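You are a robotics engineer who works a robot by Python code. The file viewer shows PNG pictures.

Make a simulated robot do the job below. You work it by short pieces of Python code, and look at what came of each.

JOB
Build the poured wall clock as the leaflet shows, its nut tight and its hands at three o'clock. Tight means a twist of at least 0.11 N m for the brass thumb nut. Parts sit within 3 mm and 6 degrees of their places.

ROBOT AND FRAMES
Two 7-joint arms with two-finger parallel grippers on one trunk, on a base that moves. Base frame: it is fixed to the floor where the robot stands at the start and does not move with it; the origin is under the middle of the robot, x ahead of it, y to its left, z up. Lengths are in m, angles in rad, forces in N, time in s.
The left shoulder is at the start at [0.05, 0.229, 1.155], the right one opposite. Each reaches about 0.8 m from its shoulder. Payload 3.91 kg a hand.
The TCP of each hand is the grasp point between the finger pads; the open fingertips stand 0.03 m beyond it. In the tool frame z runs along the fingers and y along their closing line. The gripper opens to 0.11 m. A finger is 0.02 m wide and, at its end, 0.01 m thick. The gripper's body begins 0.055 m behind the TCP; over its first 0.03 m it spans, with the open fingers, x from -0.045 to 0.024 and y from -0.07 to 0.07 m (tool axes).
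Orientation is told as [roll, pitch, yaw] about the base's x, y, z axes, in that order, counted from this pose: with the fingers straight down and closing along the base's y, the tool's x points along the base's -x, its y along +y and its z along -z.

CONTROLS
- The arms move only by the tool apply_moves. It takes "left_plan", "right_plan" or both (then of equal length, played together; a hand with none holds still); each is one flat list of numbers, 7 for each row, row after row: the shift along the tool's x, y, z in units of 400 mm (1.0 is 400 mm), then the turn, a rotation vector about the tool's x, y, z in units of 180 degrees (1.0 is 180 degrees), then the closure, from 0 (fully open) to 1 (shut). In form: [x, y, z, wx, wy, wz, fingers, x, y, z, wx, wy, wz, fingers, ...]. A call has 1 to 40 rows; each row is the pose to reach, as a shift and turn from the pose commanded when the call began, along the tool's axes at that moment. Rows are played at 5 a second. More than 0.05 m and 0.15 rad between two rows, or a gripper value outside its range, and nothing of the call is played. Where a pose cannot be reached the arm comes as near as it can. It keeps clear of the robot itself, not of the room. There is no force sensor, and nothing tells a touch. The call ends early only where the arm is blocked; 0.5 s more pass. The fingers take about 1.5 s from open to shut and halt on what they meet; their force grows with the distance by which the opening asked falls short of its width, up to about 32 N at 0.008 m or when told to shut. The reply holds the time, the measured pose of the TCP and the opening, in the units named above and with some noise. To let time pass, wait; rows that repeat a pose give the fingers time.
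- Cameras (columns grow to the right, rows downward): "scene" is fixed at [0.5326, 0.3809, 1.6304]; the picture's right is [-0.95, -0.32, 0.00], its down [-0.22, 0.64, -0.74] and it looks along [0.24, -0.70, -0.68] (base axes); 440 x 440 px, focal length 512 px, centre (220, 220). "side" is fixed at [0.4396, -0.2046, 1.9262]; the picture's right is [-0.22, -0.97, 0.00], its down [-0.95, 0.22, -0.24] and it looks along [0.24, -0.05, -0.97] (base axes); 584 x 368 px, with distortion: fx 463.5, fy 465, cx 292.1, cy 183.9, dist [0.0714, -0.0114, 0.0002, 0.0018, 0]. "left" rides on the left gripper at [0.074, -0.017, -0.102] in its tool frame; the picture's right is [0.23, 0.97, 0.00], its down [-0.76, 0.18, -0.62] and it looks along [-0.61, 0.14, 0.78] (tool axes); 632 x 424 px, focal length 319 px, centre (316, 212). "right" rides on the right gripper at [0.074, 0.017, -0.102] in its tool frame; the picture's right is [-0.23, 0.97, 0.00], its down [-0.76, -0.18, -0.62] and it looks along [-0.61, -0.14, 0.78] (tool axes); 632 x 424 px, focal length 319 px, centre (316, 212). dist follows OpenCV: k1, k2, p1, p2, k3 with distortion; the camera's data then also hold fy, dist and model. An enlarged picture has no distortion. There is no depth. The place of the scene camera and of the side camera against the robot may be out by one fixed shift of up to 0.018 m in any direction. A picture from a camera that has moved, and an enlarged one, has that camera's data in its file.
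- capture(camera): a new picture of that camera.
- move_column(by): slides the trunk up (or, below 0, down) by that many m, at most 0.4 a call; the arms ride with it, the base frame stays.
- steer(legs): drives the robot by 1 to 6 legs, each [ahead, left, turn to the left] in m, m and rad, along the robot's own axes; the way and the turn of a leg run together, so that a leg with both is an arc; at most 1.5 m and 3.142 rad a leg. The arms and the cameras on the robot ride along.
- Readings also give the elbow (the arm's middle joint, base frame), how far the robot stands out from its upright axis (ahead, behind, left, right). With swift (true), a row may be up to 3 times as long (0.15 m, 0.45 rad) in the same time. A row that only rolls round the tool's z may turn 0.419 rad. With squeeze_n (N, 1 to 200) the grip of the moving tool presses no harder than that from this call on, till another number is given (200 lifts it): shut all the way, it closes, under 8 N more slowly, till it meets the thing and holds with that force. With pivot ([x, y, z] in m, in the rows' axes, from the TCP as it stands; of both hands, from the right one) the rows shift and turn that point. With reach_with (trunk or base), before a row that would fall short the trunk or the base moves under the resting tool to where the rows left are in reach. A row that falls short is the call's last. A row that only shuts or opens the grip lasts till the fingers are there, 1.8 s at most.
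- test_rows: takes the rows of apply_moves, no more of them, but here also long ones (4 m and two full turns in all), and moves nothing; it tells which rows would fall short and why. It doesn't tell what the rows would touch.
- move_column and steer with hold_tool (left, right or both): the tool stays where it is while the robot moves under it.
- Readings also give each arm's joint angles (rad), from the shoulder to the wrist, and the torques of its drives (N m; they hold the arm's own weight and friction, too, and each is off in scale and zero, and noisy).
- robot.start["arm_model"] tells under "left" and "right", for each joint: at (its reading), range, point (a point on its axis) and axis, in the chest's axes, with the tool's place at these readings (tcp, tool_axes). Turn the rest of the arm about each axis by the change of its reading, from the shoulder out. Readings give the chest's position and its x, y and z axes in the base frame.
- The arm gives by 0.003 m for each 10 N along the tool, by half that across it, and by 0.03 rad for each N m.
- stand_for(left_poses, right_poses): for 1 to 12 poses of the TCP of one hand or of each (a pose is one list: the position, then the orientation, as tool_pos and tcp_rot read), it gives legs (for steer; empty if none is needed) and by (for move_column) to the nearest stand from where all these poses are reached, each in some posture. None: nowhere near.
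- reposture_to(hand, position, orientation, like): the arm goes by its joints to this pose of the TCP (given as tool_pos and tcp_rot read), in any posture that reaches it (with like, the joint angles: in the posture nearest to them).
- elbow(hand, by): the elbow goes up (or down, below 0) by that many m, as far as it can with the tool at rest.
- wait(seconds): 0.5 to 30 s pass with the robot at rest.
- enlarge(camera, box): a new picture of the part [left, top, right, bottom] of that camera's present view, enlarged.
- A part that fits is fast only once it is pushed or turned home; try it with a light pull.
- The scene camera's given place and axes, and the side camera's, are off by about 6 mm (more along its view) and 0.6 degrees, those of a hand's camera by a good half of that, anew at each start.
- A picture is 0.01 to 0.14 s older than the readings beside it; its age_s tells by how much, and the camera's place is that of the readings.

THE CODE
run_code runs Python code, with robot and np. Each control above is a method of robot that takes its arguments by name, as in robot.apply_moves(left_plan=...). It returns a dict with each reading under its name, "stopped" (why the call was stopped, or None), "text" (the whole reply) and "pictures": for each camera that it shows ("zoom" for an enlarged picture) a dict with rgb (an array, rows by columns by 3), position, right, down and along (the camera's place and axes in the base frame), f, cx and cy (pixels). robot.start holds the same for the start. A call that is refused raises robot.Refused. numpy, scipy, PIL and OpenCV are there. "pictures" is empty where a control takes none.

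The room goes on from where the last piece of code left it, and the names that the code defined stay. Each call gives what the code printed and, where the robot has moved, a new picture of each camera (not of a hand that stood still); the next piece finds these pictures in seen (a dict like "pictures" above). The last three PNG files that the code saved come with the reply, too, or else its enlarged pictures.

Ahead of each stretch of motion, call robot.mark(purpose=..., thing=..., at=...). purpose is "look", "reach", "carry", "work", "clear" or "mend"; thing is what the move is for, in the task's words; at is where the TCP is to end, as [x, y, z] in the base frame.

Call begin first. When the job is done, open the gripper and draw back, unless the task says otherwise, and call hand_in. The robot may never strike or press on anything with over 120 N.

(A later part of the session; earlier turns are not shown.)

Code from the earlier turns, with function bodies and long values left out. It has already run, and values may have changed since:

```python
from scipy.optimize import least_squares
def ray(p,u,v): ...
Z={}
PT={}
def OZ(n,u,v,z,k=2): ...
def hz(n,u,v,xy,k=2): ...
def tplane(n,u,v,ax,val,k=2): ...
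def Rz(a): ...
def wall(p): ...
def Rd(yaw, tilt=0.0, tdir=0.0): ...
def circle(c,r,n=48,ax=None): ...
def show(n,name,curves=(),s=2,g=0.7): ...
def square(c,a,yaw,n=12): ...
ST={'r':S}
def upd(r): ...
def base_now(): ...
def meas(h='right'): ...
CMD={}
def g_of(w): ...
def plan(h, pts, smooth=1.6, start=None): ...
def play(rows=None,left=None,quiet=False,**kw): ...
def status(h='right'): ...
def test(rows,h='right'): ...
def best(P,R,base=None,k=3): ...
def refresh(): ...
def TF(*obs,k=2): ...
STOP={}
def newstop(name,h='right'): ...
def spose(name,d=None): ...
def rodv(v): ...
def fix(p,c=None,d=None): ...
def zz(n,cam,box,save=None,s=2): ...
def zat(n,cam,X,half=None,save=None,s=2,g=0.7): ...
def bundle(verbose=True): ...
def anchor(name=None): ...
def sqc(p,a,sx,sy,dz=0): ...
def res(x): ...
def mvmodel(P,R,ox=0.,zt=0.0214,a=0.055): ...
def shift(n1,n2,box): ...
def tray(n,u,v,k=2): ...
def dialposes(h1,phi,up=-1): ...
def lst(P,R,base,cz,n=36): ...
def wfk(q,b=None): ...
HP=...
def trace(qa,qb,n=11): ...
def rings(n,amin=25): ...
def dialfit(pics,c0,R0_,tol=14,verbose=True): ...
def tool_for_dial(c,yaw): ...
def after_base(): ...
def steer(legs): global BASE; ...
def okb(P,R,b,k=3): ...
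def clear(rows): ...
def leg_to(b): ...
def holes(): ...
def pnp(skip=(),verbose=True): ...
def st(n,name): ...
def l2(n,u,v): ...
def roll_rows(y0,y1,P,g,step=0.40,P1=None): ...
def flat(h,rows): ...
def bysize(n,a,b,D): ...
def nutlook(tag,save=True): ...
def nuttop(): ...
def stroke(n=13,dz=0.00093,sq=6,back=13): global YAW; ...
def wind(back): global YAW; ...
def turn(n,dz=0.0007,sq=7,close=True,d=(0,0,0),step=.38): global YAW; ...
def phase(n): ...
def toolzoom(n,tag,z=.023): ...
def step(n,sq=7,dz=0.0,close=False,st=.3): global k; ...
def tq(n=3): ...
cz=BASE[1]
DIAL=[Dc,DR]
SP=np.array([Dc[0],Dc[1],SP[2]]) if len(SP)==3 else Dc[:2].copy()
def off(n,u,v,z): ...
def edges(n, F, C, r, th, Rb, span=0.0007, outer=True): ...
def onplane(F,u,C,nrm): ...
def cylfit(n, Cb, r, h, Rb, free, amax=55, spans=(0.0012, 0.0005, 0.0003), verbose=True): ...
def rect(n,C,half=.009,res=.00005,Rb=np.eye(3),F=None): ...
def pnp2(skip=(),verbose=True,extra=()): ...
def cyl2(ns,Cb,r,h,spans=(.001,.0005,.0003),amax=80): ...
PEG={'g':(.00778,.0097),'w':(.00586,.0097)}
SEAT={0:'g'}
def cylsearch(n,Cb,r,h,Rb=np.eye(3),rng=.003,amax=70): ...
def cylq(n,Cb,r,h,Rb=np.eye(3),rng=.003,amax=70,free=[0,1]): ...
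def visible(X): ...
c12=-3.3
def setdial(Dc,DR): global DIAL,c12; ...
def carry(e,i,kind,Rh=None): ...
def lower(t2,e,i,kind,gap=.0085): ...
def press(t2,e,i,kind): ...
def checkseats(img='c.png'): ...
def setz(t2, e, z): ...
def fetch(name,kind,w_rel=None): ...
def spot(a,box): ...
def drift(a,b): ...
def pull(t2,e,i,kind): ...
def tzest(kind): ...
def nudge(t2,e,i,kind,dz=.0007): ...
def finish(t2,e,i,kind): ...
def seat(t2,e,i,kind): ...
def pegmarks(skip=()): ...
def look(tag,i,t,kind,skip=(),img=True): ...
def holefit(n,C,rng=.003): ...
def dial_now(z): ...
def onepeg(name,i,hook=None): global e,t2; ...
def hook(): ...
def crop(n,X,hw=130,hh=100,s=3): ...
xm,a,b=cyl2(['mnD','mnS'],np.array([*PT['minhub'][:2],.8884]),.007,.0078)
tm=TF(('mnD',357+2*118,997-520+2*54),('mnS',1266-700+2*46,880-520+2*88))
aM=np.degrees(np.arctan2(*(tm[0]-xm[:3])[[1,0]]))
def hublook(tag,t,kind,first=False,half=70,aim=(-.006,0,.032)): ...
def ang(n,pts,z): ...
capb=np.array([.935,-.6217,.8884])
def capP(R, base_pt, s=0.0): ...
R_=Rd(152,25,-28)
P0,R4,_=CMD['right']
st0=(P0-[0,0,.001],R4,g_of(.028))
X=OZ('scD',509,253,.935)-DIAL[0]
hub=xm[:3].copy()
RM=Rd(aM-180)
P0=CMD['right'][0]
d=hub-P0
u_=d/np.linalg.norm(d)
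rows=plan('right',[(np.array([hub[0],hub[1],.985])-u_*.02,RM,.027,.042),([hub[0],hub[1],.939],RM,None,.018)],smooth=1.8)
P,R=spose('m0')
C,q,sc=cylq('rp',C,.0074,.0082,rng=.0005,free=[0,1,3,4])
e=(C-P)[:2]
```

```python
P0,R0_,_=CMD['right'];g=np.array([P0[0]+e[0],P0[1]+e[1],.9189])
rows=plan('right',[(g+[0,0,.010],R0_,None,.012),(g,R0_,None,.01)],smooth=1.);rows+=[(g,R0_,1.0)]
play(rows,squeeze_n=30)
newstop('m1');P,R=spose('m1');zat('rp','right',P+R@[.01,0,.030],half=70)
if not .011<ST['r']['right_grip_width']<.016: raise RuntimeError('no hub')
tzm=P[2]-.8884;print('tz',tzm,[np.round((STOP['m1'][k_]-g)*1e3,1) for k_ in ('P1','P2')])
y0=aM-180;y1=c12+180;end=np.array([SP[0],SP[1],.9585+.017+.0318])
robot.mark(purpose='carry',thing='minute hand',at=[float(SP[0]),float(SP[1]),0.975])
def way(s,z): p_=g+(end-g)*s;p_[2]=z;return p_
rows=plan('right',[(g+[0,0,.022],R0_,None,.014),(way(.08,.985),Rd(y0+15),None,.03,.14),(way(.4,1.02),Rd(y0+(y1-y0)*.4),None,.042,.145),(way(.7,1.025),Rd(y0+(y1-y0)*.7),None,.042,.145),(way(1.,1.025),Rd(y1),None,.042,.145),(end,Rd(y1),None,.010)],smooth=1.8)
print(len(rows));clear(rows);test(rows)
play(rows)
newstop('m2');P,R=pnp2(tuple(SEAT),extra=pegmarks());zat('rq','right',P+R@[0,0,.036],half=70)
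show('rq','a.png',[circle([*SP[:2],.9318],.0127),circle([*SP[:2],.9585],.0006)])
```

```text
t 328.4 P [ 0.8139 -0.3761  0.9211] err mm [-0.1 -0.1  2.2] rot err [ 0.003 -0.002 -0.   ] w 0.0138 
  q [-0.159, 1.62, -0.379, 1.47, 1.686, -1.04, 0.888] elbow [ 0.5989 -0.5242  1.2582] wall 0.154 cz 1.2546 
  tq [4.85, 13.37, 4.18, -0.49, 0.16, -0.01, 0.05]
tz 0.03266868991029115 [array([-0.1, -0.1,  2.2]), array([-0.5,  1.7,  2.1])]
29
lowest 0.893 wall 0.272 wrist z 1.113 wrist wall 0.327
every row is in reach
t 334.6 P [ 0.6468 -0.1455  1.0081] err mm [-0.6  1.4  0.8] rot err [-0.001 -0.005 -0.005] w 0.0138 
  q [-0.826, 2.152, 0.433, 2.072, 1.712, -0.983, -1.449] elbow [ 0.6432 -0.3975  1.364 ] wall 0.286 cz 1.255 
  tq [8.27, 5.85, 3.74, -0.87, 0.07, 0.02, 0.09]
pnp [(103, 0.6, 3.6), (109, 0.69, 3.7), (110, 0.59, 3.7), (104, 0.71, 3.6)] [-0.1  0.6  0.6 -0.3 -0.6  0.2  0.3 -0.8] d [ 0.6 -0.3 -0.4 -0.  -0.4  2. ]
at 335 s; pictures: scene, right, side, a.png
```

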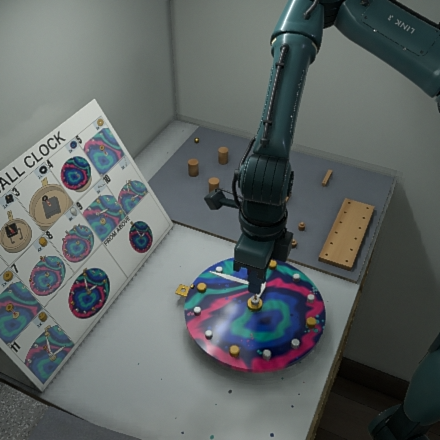

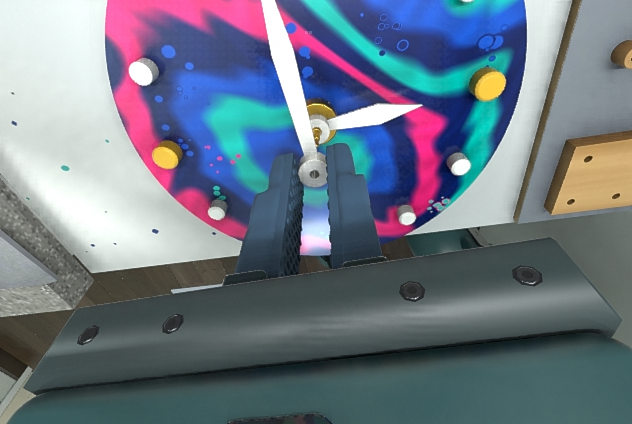

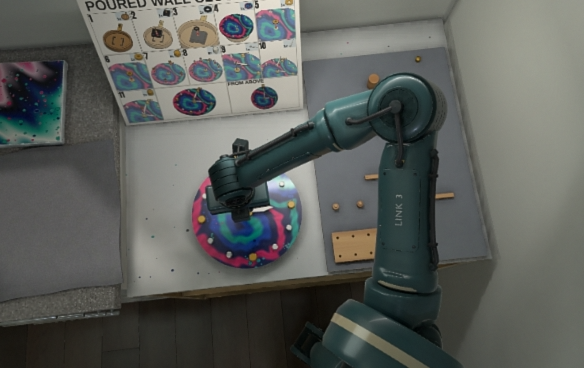

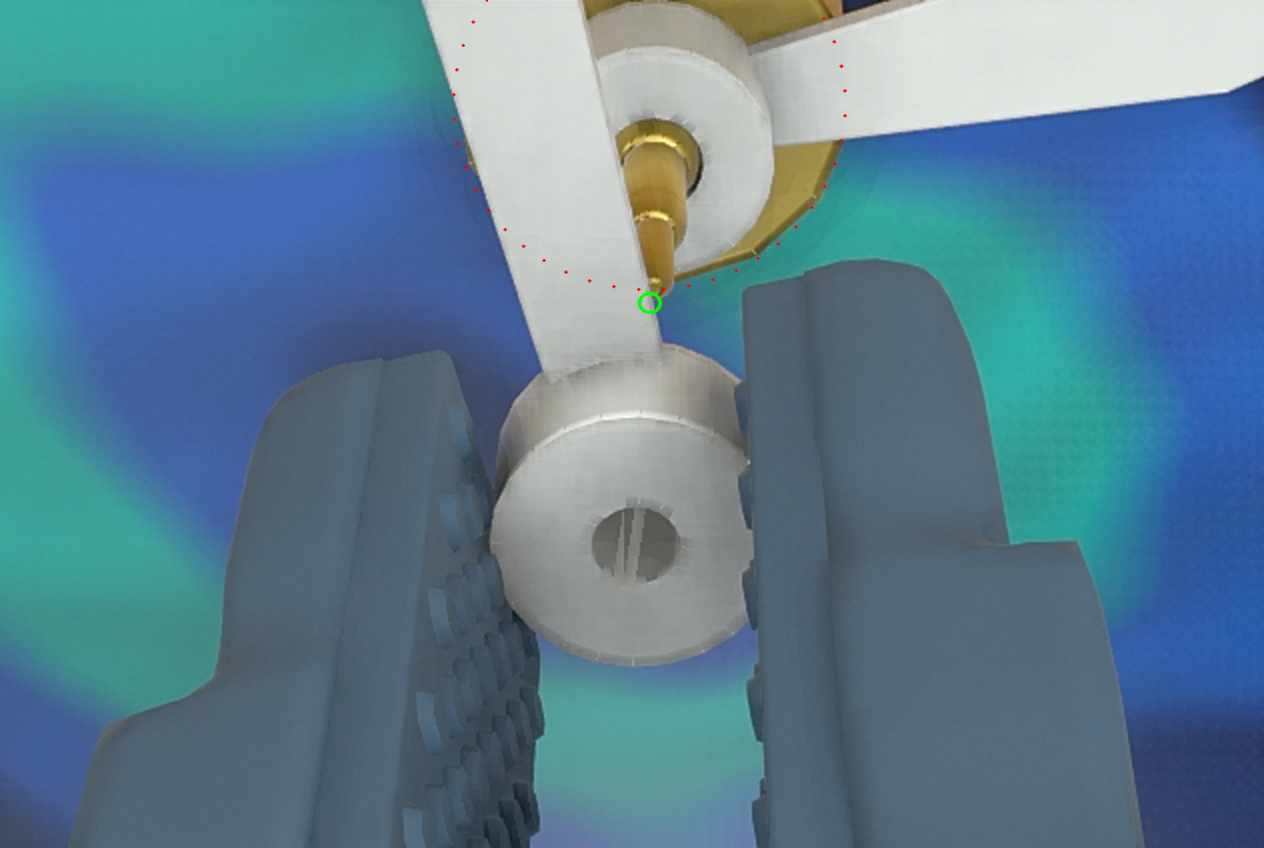

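```python
def ringfit(n,C,r,Rb,arcs,spans=(.0008,.0003,.0002),free=[0,1],outer=False):
    F=fix(Z[n]);v=Rb.T@(F['position']-C);az=np.arctan2(v[1],v[0]);T=np.concatenate([np.radians(np.arange(a,b+1,3.)) for a,b in arcs])+az;x=np.array([0,0,0,r]);nz=Rb[:,2];o=F['position']
    for sp in spans:
        e_=edges(n,F,C+Rb@x[:3],x[3],T,Rb,sp,outer=outer);e_=e_[e_[:,2]>0];D=np.array([ray(F,u[0],u[1])[1] for u in e_])
        def f(y):
            z=x.copy();z[free]=y;Cc=C+Rb@z[:3];X=o+D*(((Cc-o)@nz)/(D@nz))[:,None];return (np.linalg.norm(X-Cc,axis=1)-z[3])/.00006
        s=least_squares(f,x[free],x_scale=.001,loss='cauchy',jac=lambda y:np.stack([(f(y+e*1e-5)-f(y-e*1e-5))/2e-5 for e in np.eye(len(y))],1));x[free]=s.x
    return C+Rb@x[:3],x[3],round(float((np.abs(s.fun)<1.5).sum()/len(T)),2)
tip=OZ('rq',657,288,.958);print('tip - dial',np.round((tip-DIAL[0])[:2]*1e3,2))
Ch,r_,q=ringfit('rq',np.array([tip[0],tip[1],.941]),.0074,np.eye(3),[(-170,-5)]);print('hour hub - dial',np.round((Ch-DIAL[0])[:2]*1e3,2),q)
Ru=R@np.diag([1,-1,-1]);hm_=PEG['m'][1]
X=tplane('rq',635,545,2,.0326-hm_);Cm,rh,q=ringfit('rq',P+R@X,.0022,Ru,[(0,357)],spans=(.0004,.0002),free=[0,1,3]);print('hole',R.T@(Cm-P)*1e3,rh,q)
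Cm2,_,q=ringfit('rq',Cm,.0074,Ru,[(-45,45),(130,230)],spans=(.0004,.0002));print('rim',R.T@(Cm2-P)*1e3,q)
Cm3,_,q=ringfit('rq',Cm,.0074,Ru,[(-45,45),(130,230)],spans=(.0004,.0002),free=[0,1,2]);print('rim size',R.T@(Cm3-P)*1e3+[0,0,hm_*1e3],q)
show('rq','a.png',[circle(Cm,rh),circle(Cm2,.0074),circle(Ch,.0074),circle([tip[0],tip[1],.958],.0006)])
zat('rb','right',P+R@[.045,0,.0314],half=80,save='b.png');zat('sq','scene',[SP[0]+.03,SP[1],.97],half=37,save='c.png')
```

```text
tip - dial [ 0.56 -0.59]
hour hub - dial [ 0.47 -0.56] 0.68
hole [-0.5236 -0.0862 24.5542] 0.0022666835312699376 0.88
rim [-0.5752 -0.0949 24.5542] 0.66
rim size [ 0.2516  0.1359 31.2984] 0.83
at 335 s; pictures: a.png, b.png, c.png
```

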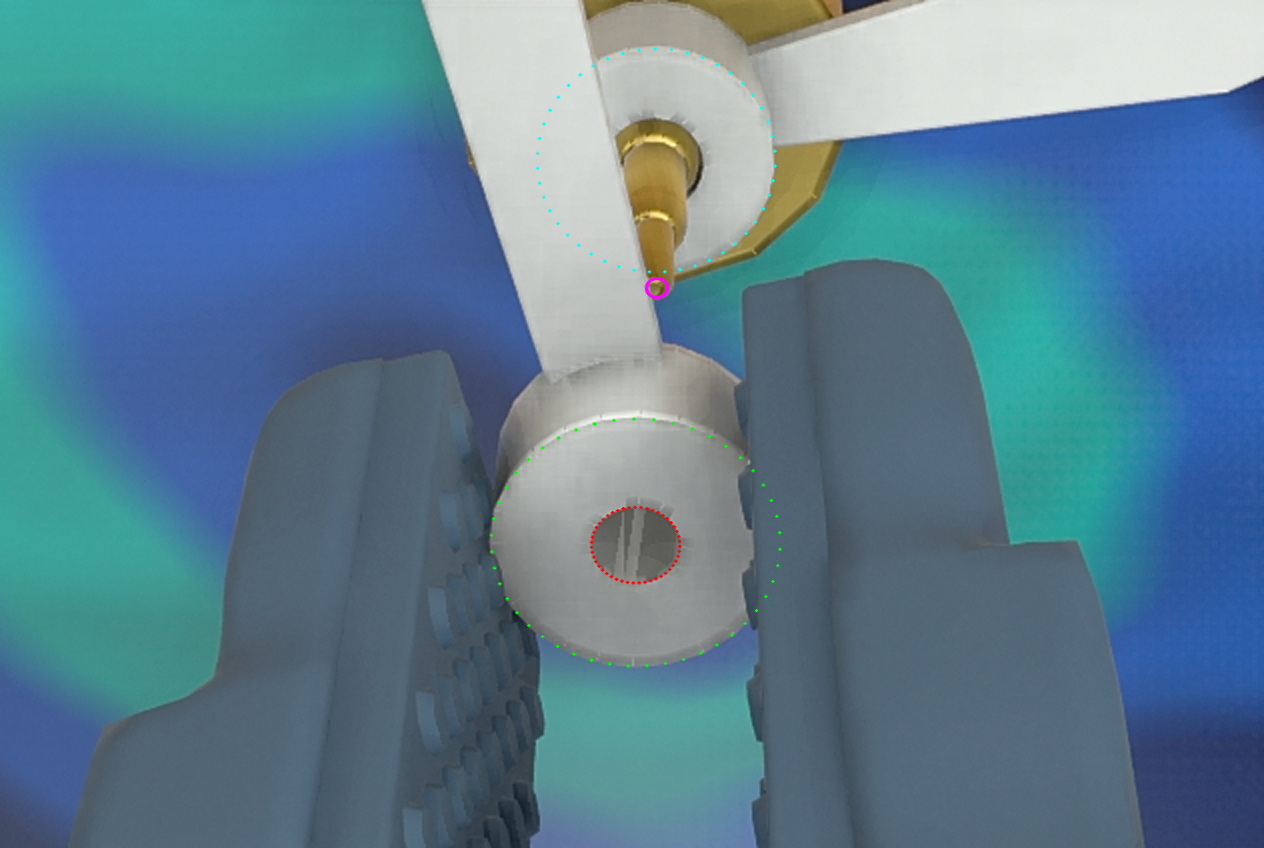

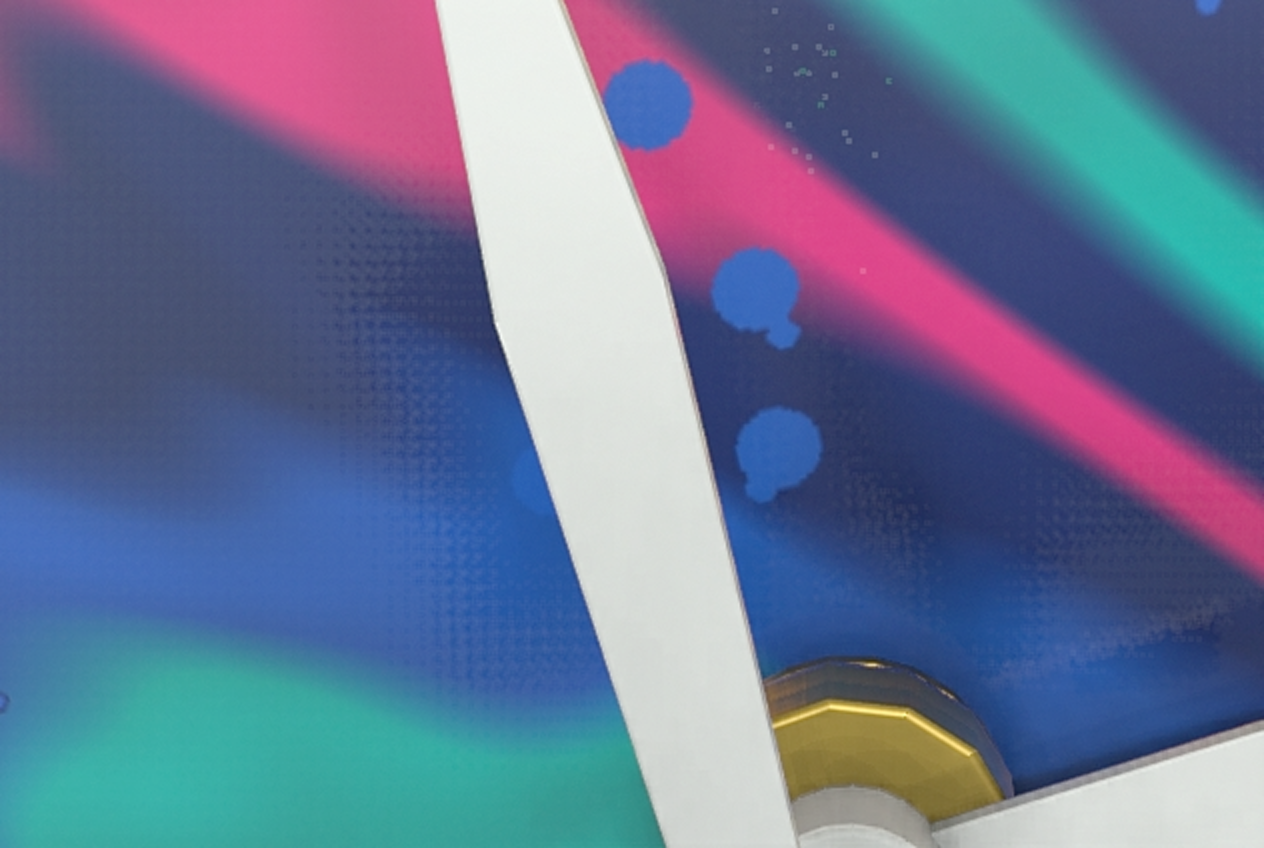

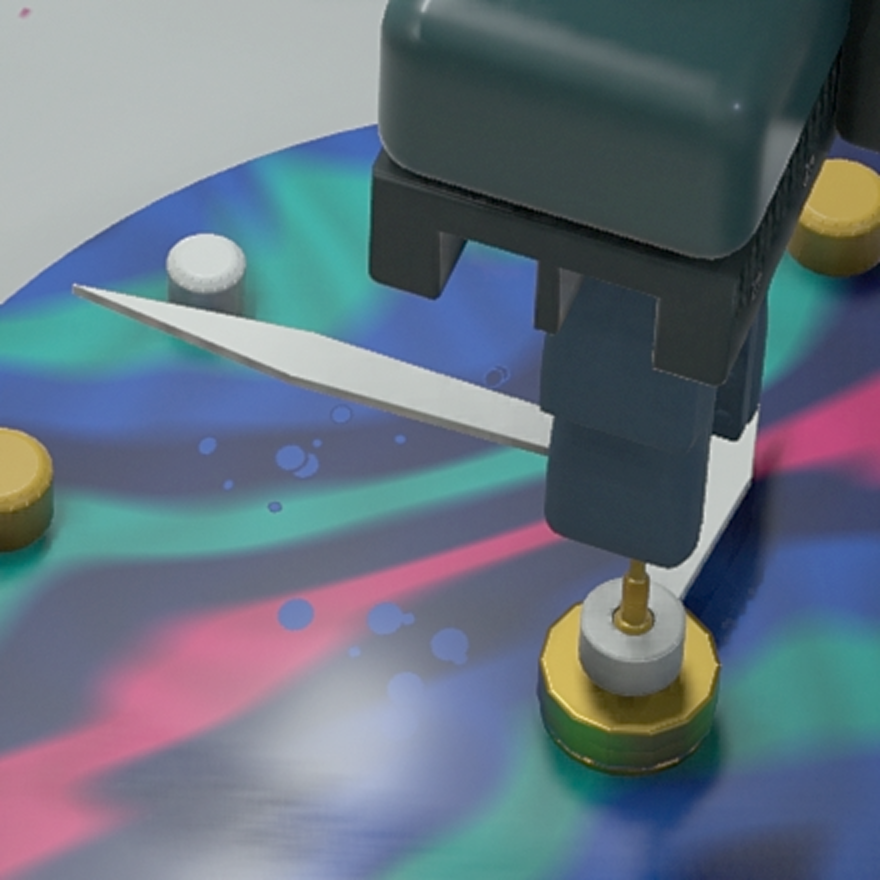

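```python
AXO=np.array([.0005,-.00057]);t2=R.T@(Cm-P)+[0,0,hm_]
X=(tplane('rb',497,322,2,.0313)+tplane('rb',662,267,2,.0313))/2;v=R@(X-t2);hd=np.degrees(np.arctan2(v[1],v[0]));print('blade heading',hd,'want',c12)
Cb=P+R@t2;print('tip of blade z',hz('sq',75,286,(Cb+.0856*np.array([np.cos(np.radians(hd)),np.sin(np.radians(hd)),0]))[:2]),'hub bottom',Cb)
def minlook(tag,t):
    newstop(tag);P,R=pnp2(tuple(SEAT),extra=pegmarks());zat('rq','right',P+R@[0,0,.030],half=53);Ru=R@np.diag([1,-1,-1])
    C,_,q=ringfit('rq',P+R@(t-[0,0,hm_]),.0074,Ru,[(-45,45),(130,230)],spans=(.0004,.0002));t3=R.T@(C-P)+[0,0,hm_];Cb=P+R@t;ax=SP[:2]+AXO;e=Cb-np.r_[ax,0]
    print('TCP-cmd',np.round((P-CMD['right'][0])*1e3,2),'in hand',np.round(t3*1e3,2),q,'HUB-AXIS',np.round(e[:2]*1e3,2),'bottom z',round(e[2],4))
    show('rq','a.png',[circle(C,.0074),circle(C,.00227),circle([*ax,.958],.0006),circle([*ax,.941],.0074)]);return e
e=Cb-np.r_[SP[:2]+AXO,0];print(e)
dy=float(np.clip(c12-hd,-4,4));P0,R3,_=CMD['right'];R4=Rz(np.radians(dy))@R3;dz=e[2]-.9608;P1=P0+[-e[0],-e[1],0]
play([(P1-[0,0,dz*s_],R4,1.0) for s_ in (.2,.5,.8,1.)],quiet=True)
e=minlook('m3',t2)
```

```text
blade heading -2.378913798912973 want -2.9094901511383067
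tip of blade z [ 0.7316 -0.1496  0.9784] hub bottom [ 0.6465 -0.1459  0.9749]
[-0.0014  0.0016  0.9749]
pnp [(103, 0.68, 3.6), (109, 0.55, 3.7), (110, 0.57, 3.6), (105, 0.7, 3.7), (104, 0.68, 3.6)] [-0.1  0.6  0.2  0.  -0.3  0.   0.  -0.7  0.3 -0.3] d [ 0.4 -1.2 -0.4  0.1 -0.6  2.1]
TCP-cmd [-0.42  0.53 -0.41] in hand [-0.57 -0.11 32.6 ] 0.68 HUB-AXIS [ 0.12 -0.42] bottom z 0.9602
at 336 s; pictures: scene, right, side, a.png
```

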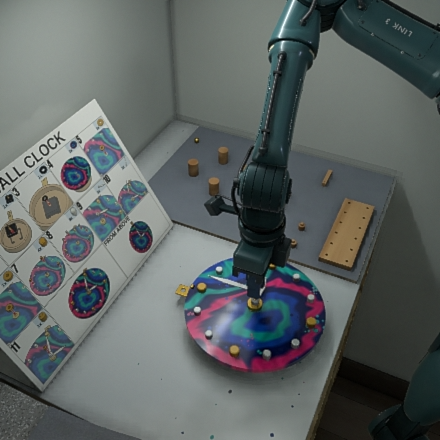

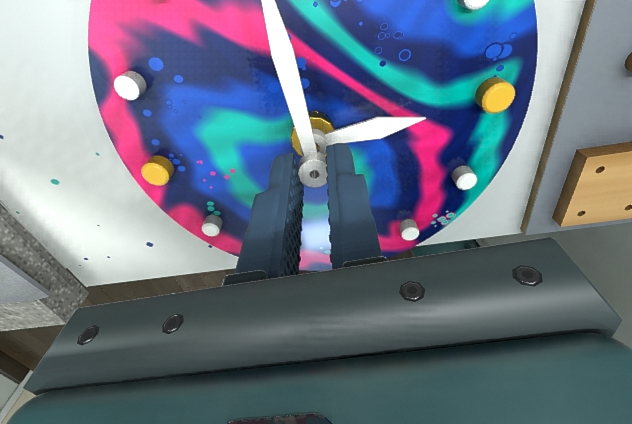

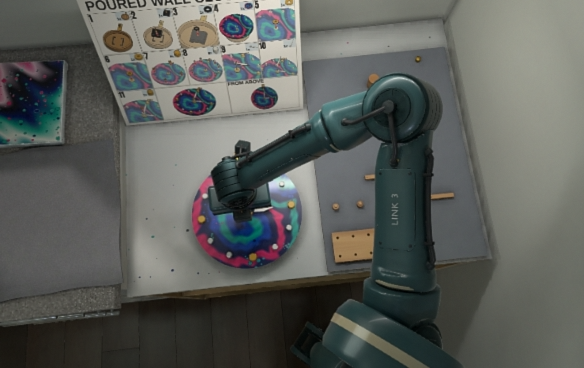

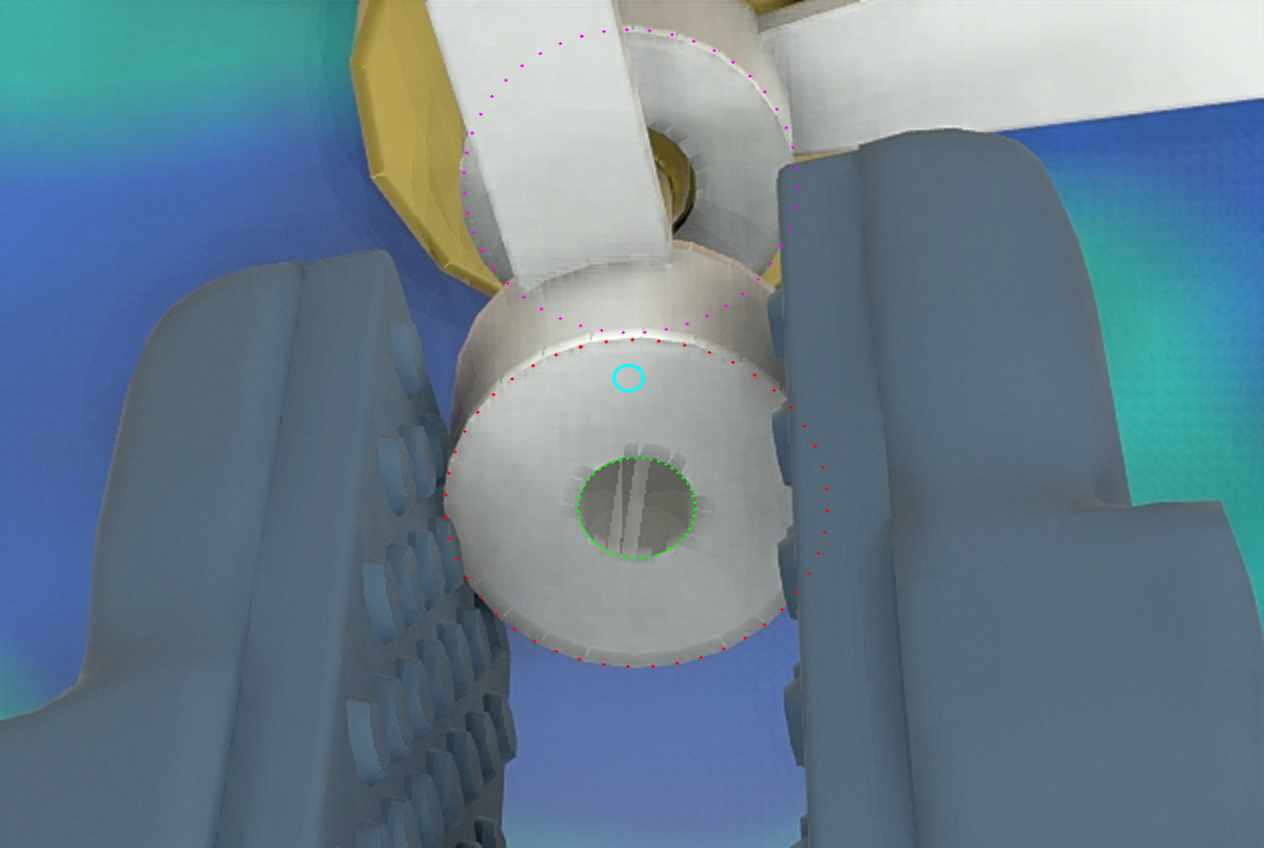

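```python
P0,R4,_=CMD['right'];dz=e[2]-.9526;P1=P0+[-e[0],-e[1]*.7,0]
play([(P1-[0,0,dz*s_],R4,1.0) for s_ in (.25,.6,1.)],quiet=True)
e=minlook('m4',t2);status()
```

```text
pnp [(103, 0.76, 3.6), (109, 0.65, 3.7), (110, 0.57, 3.7), (105, 0.68, 3.6), (104, 0.69, 3.6)] [-0.1  0.6  0.6 -0.5 -0.7  0.4 -0.1 -0.9  0.4 -0.1] d [ 0.2 -0.5 -0.7 -0.1 -1.1  2.6]
TCP-cmd [0.6  0.71 0.29] in hand [-0.57 -0.11 32.6 ] 0.68 HUB-AXIS [1.   0.08] bottom z 0.9533
t 337.0 P [ 0.6487 -0.1464  0.9864] err mm [0.1 1.8 0.8] rot err [-0.001 -0.003 -0.004] w 0.0138 
  q [-0.89, 2.166, 0.424, 2.051, 1.672, -0.927, -1.428] elbow [ 0.6484 -0.3895  1.357 ] wall 0.294 cz 1.255 
  tq [8.93, 5.04, 3.53, -0.52, -0.03, -0.01, 0.11]
at 337 s; pictures: scene, right, side, a.png
```

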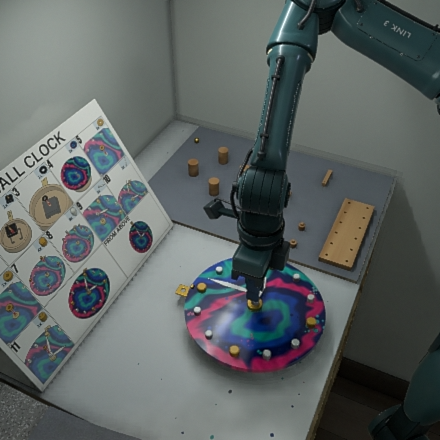

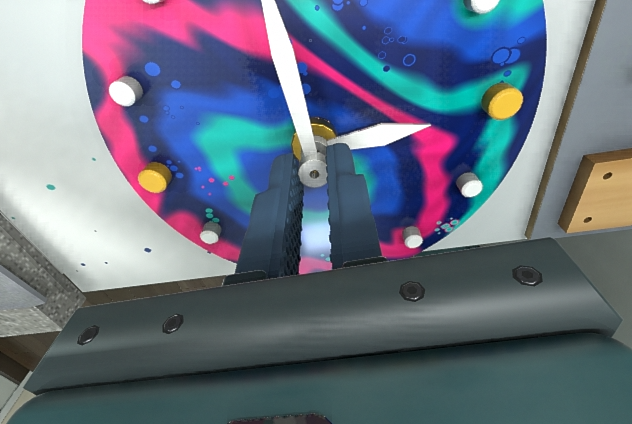

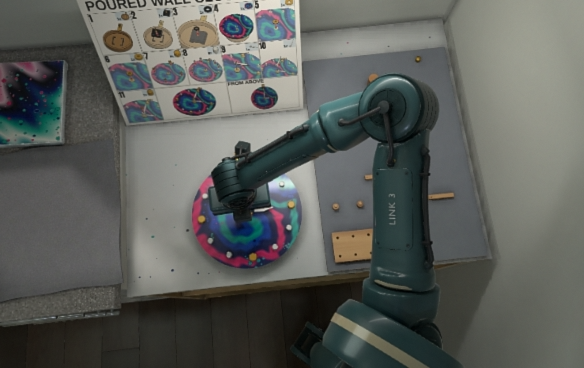

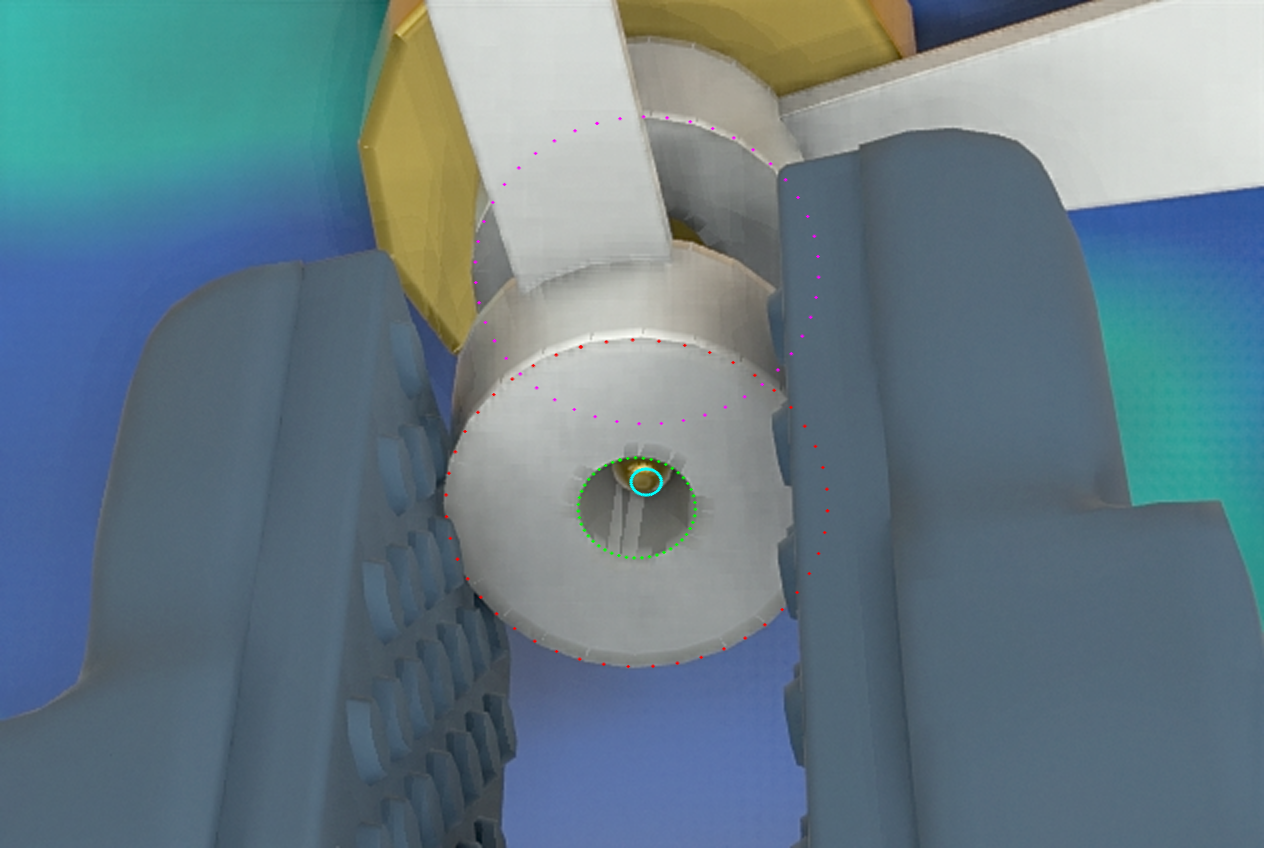

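```python
robot.mark(purpose='work',thing='minute hand',at=[float(SP[0]),float(SP[1]),0.975])
P0,R4,_=CMD['right'];P1=P0+[-e[0]*.85,-e[1],0]
play([(P1-[0,0,z_],R4,1.0) for z_ in (.0005,.0025,.0045,.0065)],quiet=True)
e=minlook('m5',t2);status()
```

```text
pnp [(103, 0.81, 3.5), (109, 0.51, 3.7), (110, 0.6, 3.6), (104, 0.69, 3.6)] [-0.1  0.4  0.5 -0.  -0.3 -0.   0.1 -0.6] d [-0.2 -0.5 -0.6  0.1 -0.3  1.8]
TCP-cmd [0.45 0.79 0.36] in hand [-0.59 -0.09 32.6 ] 0.62 HUB-AXIS [-0.02  0.05] bottom z 0.9469
t 338.1 P [ 0.6487 -0.1469  0.9801] err mm [0.9 1.4 1. ] rot err [-0.001 -0.003 -0.004] w 0.0138 
  q [-0.909, 2.171, 0.422, 2.049, 1.658, -0.909, -1.415] elbow [ 0.6493 -0.3888  1.3515] wall 0.295 cz 1.255 
  tq [8.51, 5.35, 3.4, -0.6, 0.06, -0.03, 0.07]
at 338 s; pictures: scene, right, side, a.png
```

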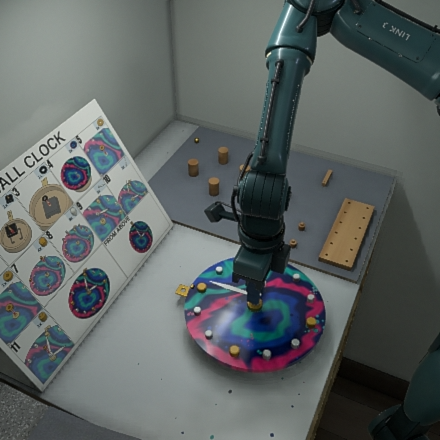

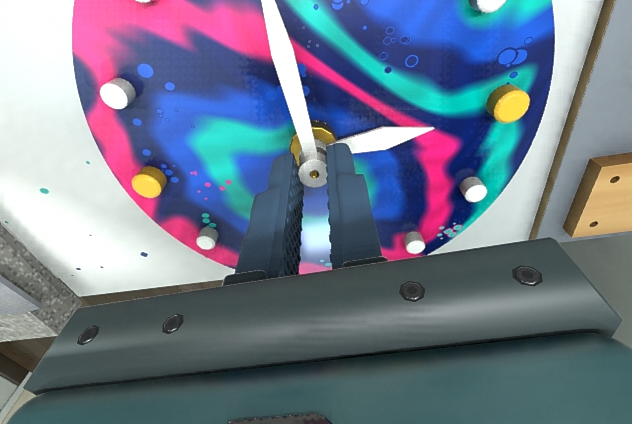

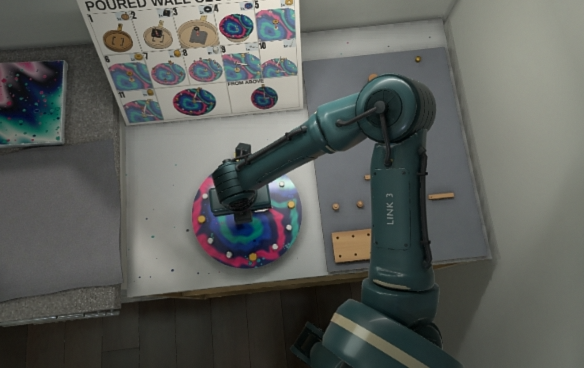

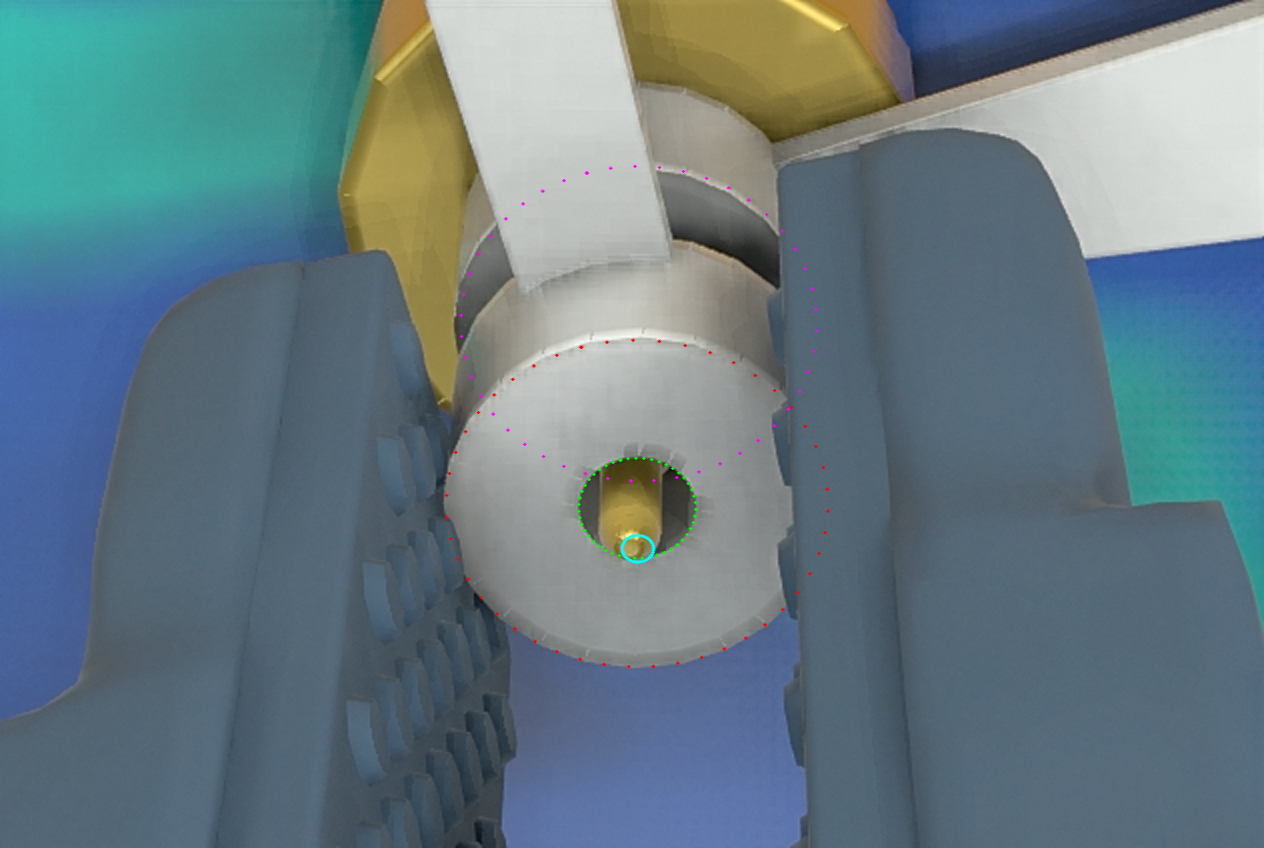

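```python
P0,R4,_=CMD['right'];P1=P0+[0,.0001,0]
play([(P1-[0,0,z_],R4,1.0) for z_ in (.002,.004,.006,.008,.0093)],quiet=True)
e=minlook('m6',t2);status()
```

```text
pnp [(103, 0.74, 3.6), (109, 0.56, 3.7), (110, 0.71, 3.5), (104, 0.73, 3.6)] [-0.2  0.5  0.4 -0.1 -0.4  0.   0.3 -0.5] d [-0.   0.1 -0.2  0.  -0.3  1.4]
TCP-cmd [0.11 0.89 4.35] in hand [-0.59 -0.08 32.6 ] 0.63 HUB-AXIS [-0.3   0.29] bottom z 0.9416
t 339.3 P [ 0.6467 -0.1474  0.9748] err mm [-1.1  0.8  5. ] rot err [-0.001 -0.005 -0.004] w 0.0138 
  q [-0.93, 2.18, 0.422, 2.042, 1.648, -0.894, -1.408] elbow [ 0.6493 -0.381   1.3532] wall 0.303 cz 1.2563 
  tq [6.15, 3.98, 1.13, -0.1, -0.1, 0.26, 0.0]
at 339 s; pictures: scene, right, side, a.png
```

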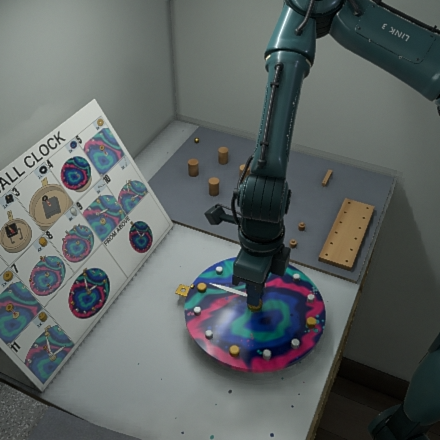

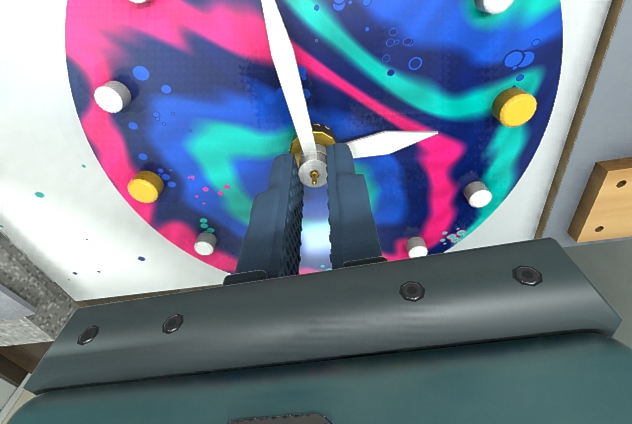

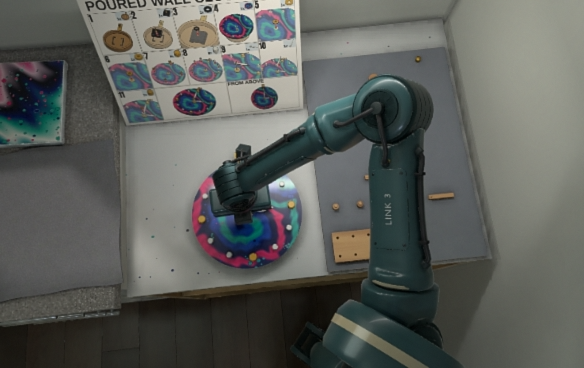

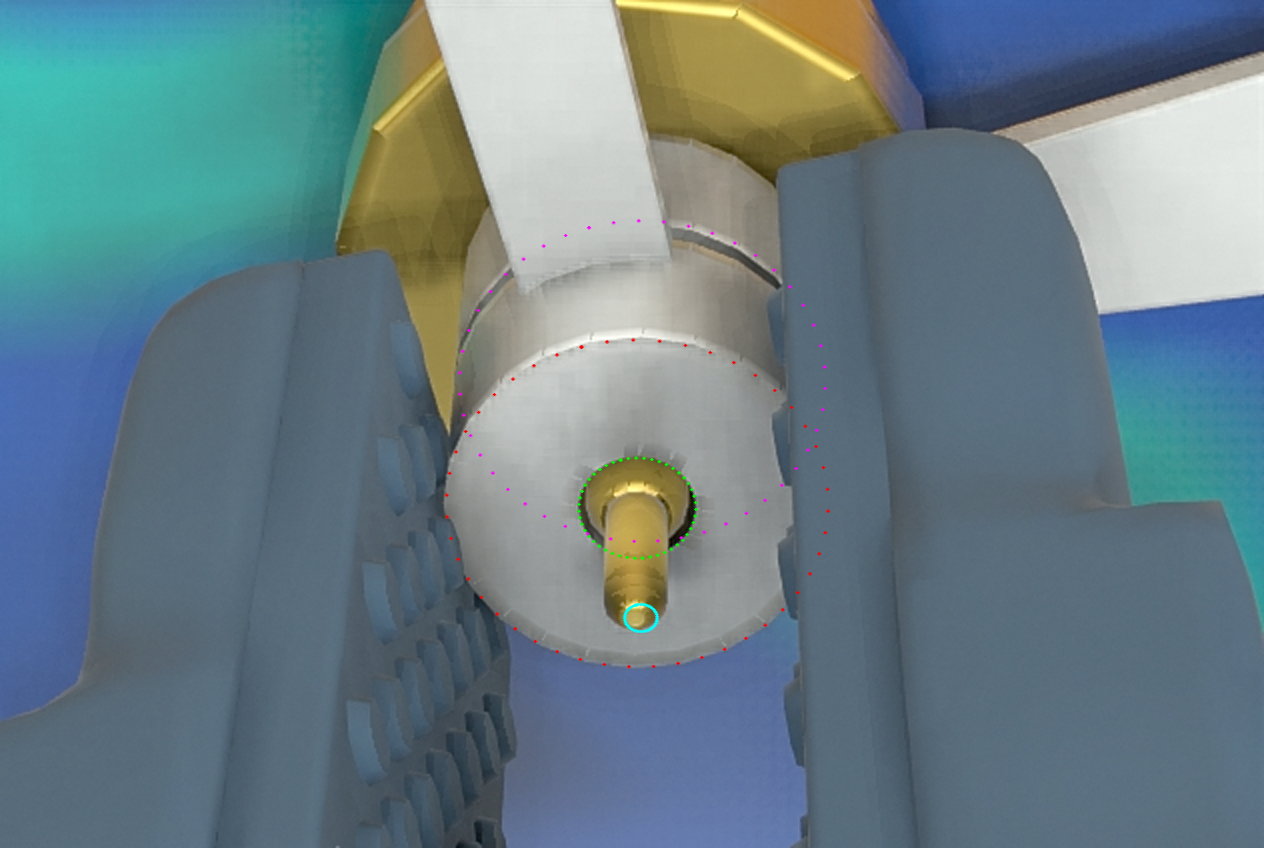

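```python
P0,R4,_=CMD['right']
play([(P0+[0,0,z_],R4,1.0) for z_ in (.0025,.0045,.0055)],quiet=True)
e=minlook('m7',t2);status()
```

```text
pnp [(103, 0.78, 3.6), (109, 0.68, 3.6), (110, 0.57, 3.5), (104, 0.71, 3.6)] [-0.2  0.3  0.3  0.2 -0.2 -0.2  0.2 -0.4] d [ 0.5 -0.1 -0.4  0.2 -0.1  0.8]
TCP-cmd [ 0.21  0.87 -1.23] in hand [-0.59 -0.1  32.6 ] 0.63 HUB-AXIS [-0.28  0.24] bottom z 0.9415
t 340.0 P [ 0.6468 -0.1475  0.9748] err mm [-1.   0.7 -0.5] rot err [-0.001 -0.003 -0.004] w 0.0138 
  q [-0.927, 2.178, 0.422, 2.044, 1.649, -0.895, -1.408] elbow [ 0.6501 -0.3867  1.3509] wall 0.297 cz 1.256 
  tq [10.12, 4.65, 3.52, -0.13, 0.17, -0.42, 0.03]
at 340 s; pictures: scene, side, a.png
```

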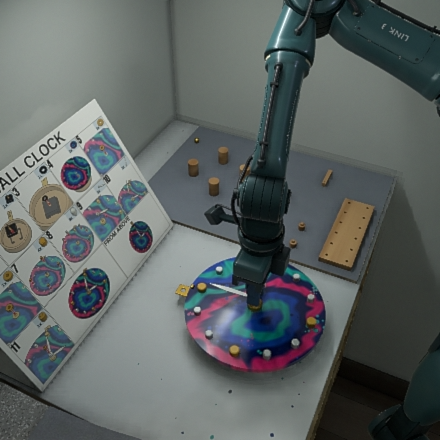

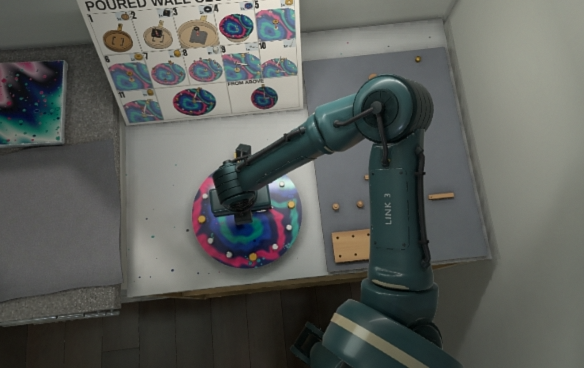

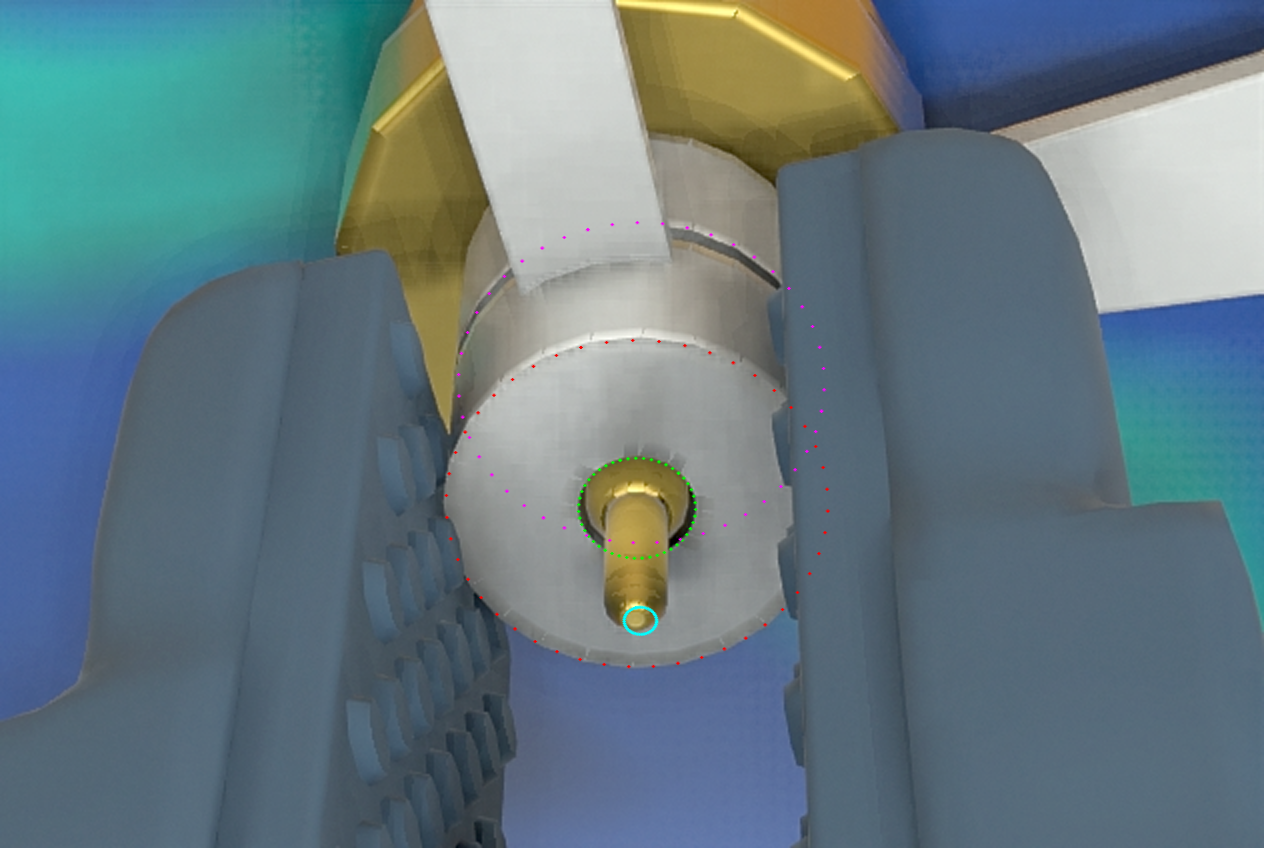

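```python
RC=Rd(144,27,-36);gC=capP(RC,capb,.003);P0,R4,_=CMD['right']
st0=(P0-[0,0,.0012],R4,g_of(.027));d=gC-P0;d[2]=0;u_=d/np.linalg.norm(d)
a=P0+u_*.03;a[2]=1.025;b=gC-u_*.03;b[2]=gC[2]+.075
rows=plan('right',[([P0[0],P0[1],1.0],R4,None,.014),(a,R4,None,.03),(b,RC,.024,.042),(gC+[0,0,.024],RC,None,.018)],smooth=1.8,start=st0)
print(len(rows));clear(rows);test([st0]+rows)
low=min((P_+HP@R_.T)[:,2].min() for P_,R_,g_ in rows if min(np.linalg.norm((P_-PT[k_])[:2]) for k_ in ('postA','postB','postC','postD'))<.07);print('lowest near posts',low)
robot.mark(purpose='clear',thing='minute hand',at=[float(P0[0]),float(P0[1]),1.0]);play([st0],quiet=True)
robot.mark(purpose='reach',thing='brass cap',at=[float(x) for x in gC])
play(rows)
newstop('c0');P,R=spose('c0');zat('rp','right',capb,half=70)
show('rp','a.png',[circle(capb,.0059),circle(capb+[0,0,.0091],.0059)])
setdial(*dial_now(.9208));show('scD','b.png');show('sdD','c.png')
```

```text
20
lowest 0.913 wall 0.048 wrist z 1.113 wrist wall 0.145
every row is in reach
lowest near posts 0.9590608134882825
t 345.3 P [ 0.926  -0.6158  0.9453] err mm [-0.4 -0.3  1.3] rot err [-0.002 -0.    -0.   ] w 0.0239 
  q [-0.354, 1.185, 0.565, 0.892, 0.876, -1.107, -2.442] elbow [ 0.5589 -0.5398  1.1471] wall 0.134 cz 1.2545 
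  tq [1.11, 15.97, 3.65, 2.81, -0.17, 0.38, 0.07]
dial [ 0.6472 -0.1471] -2.96 n 24 med err 0.44
at 345 s; pictures: scene, right, side, a.png, b.png, c.png
```

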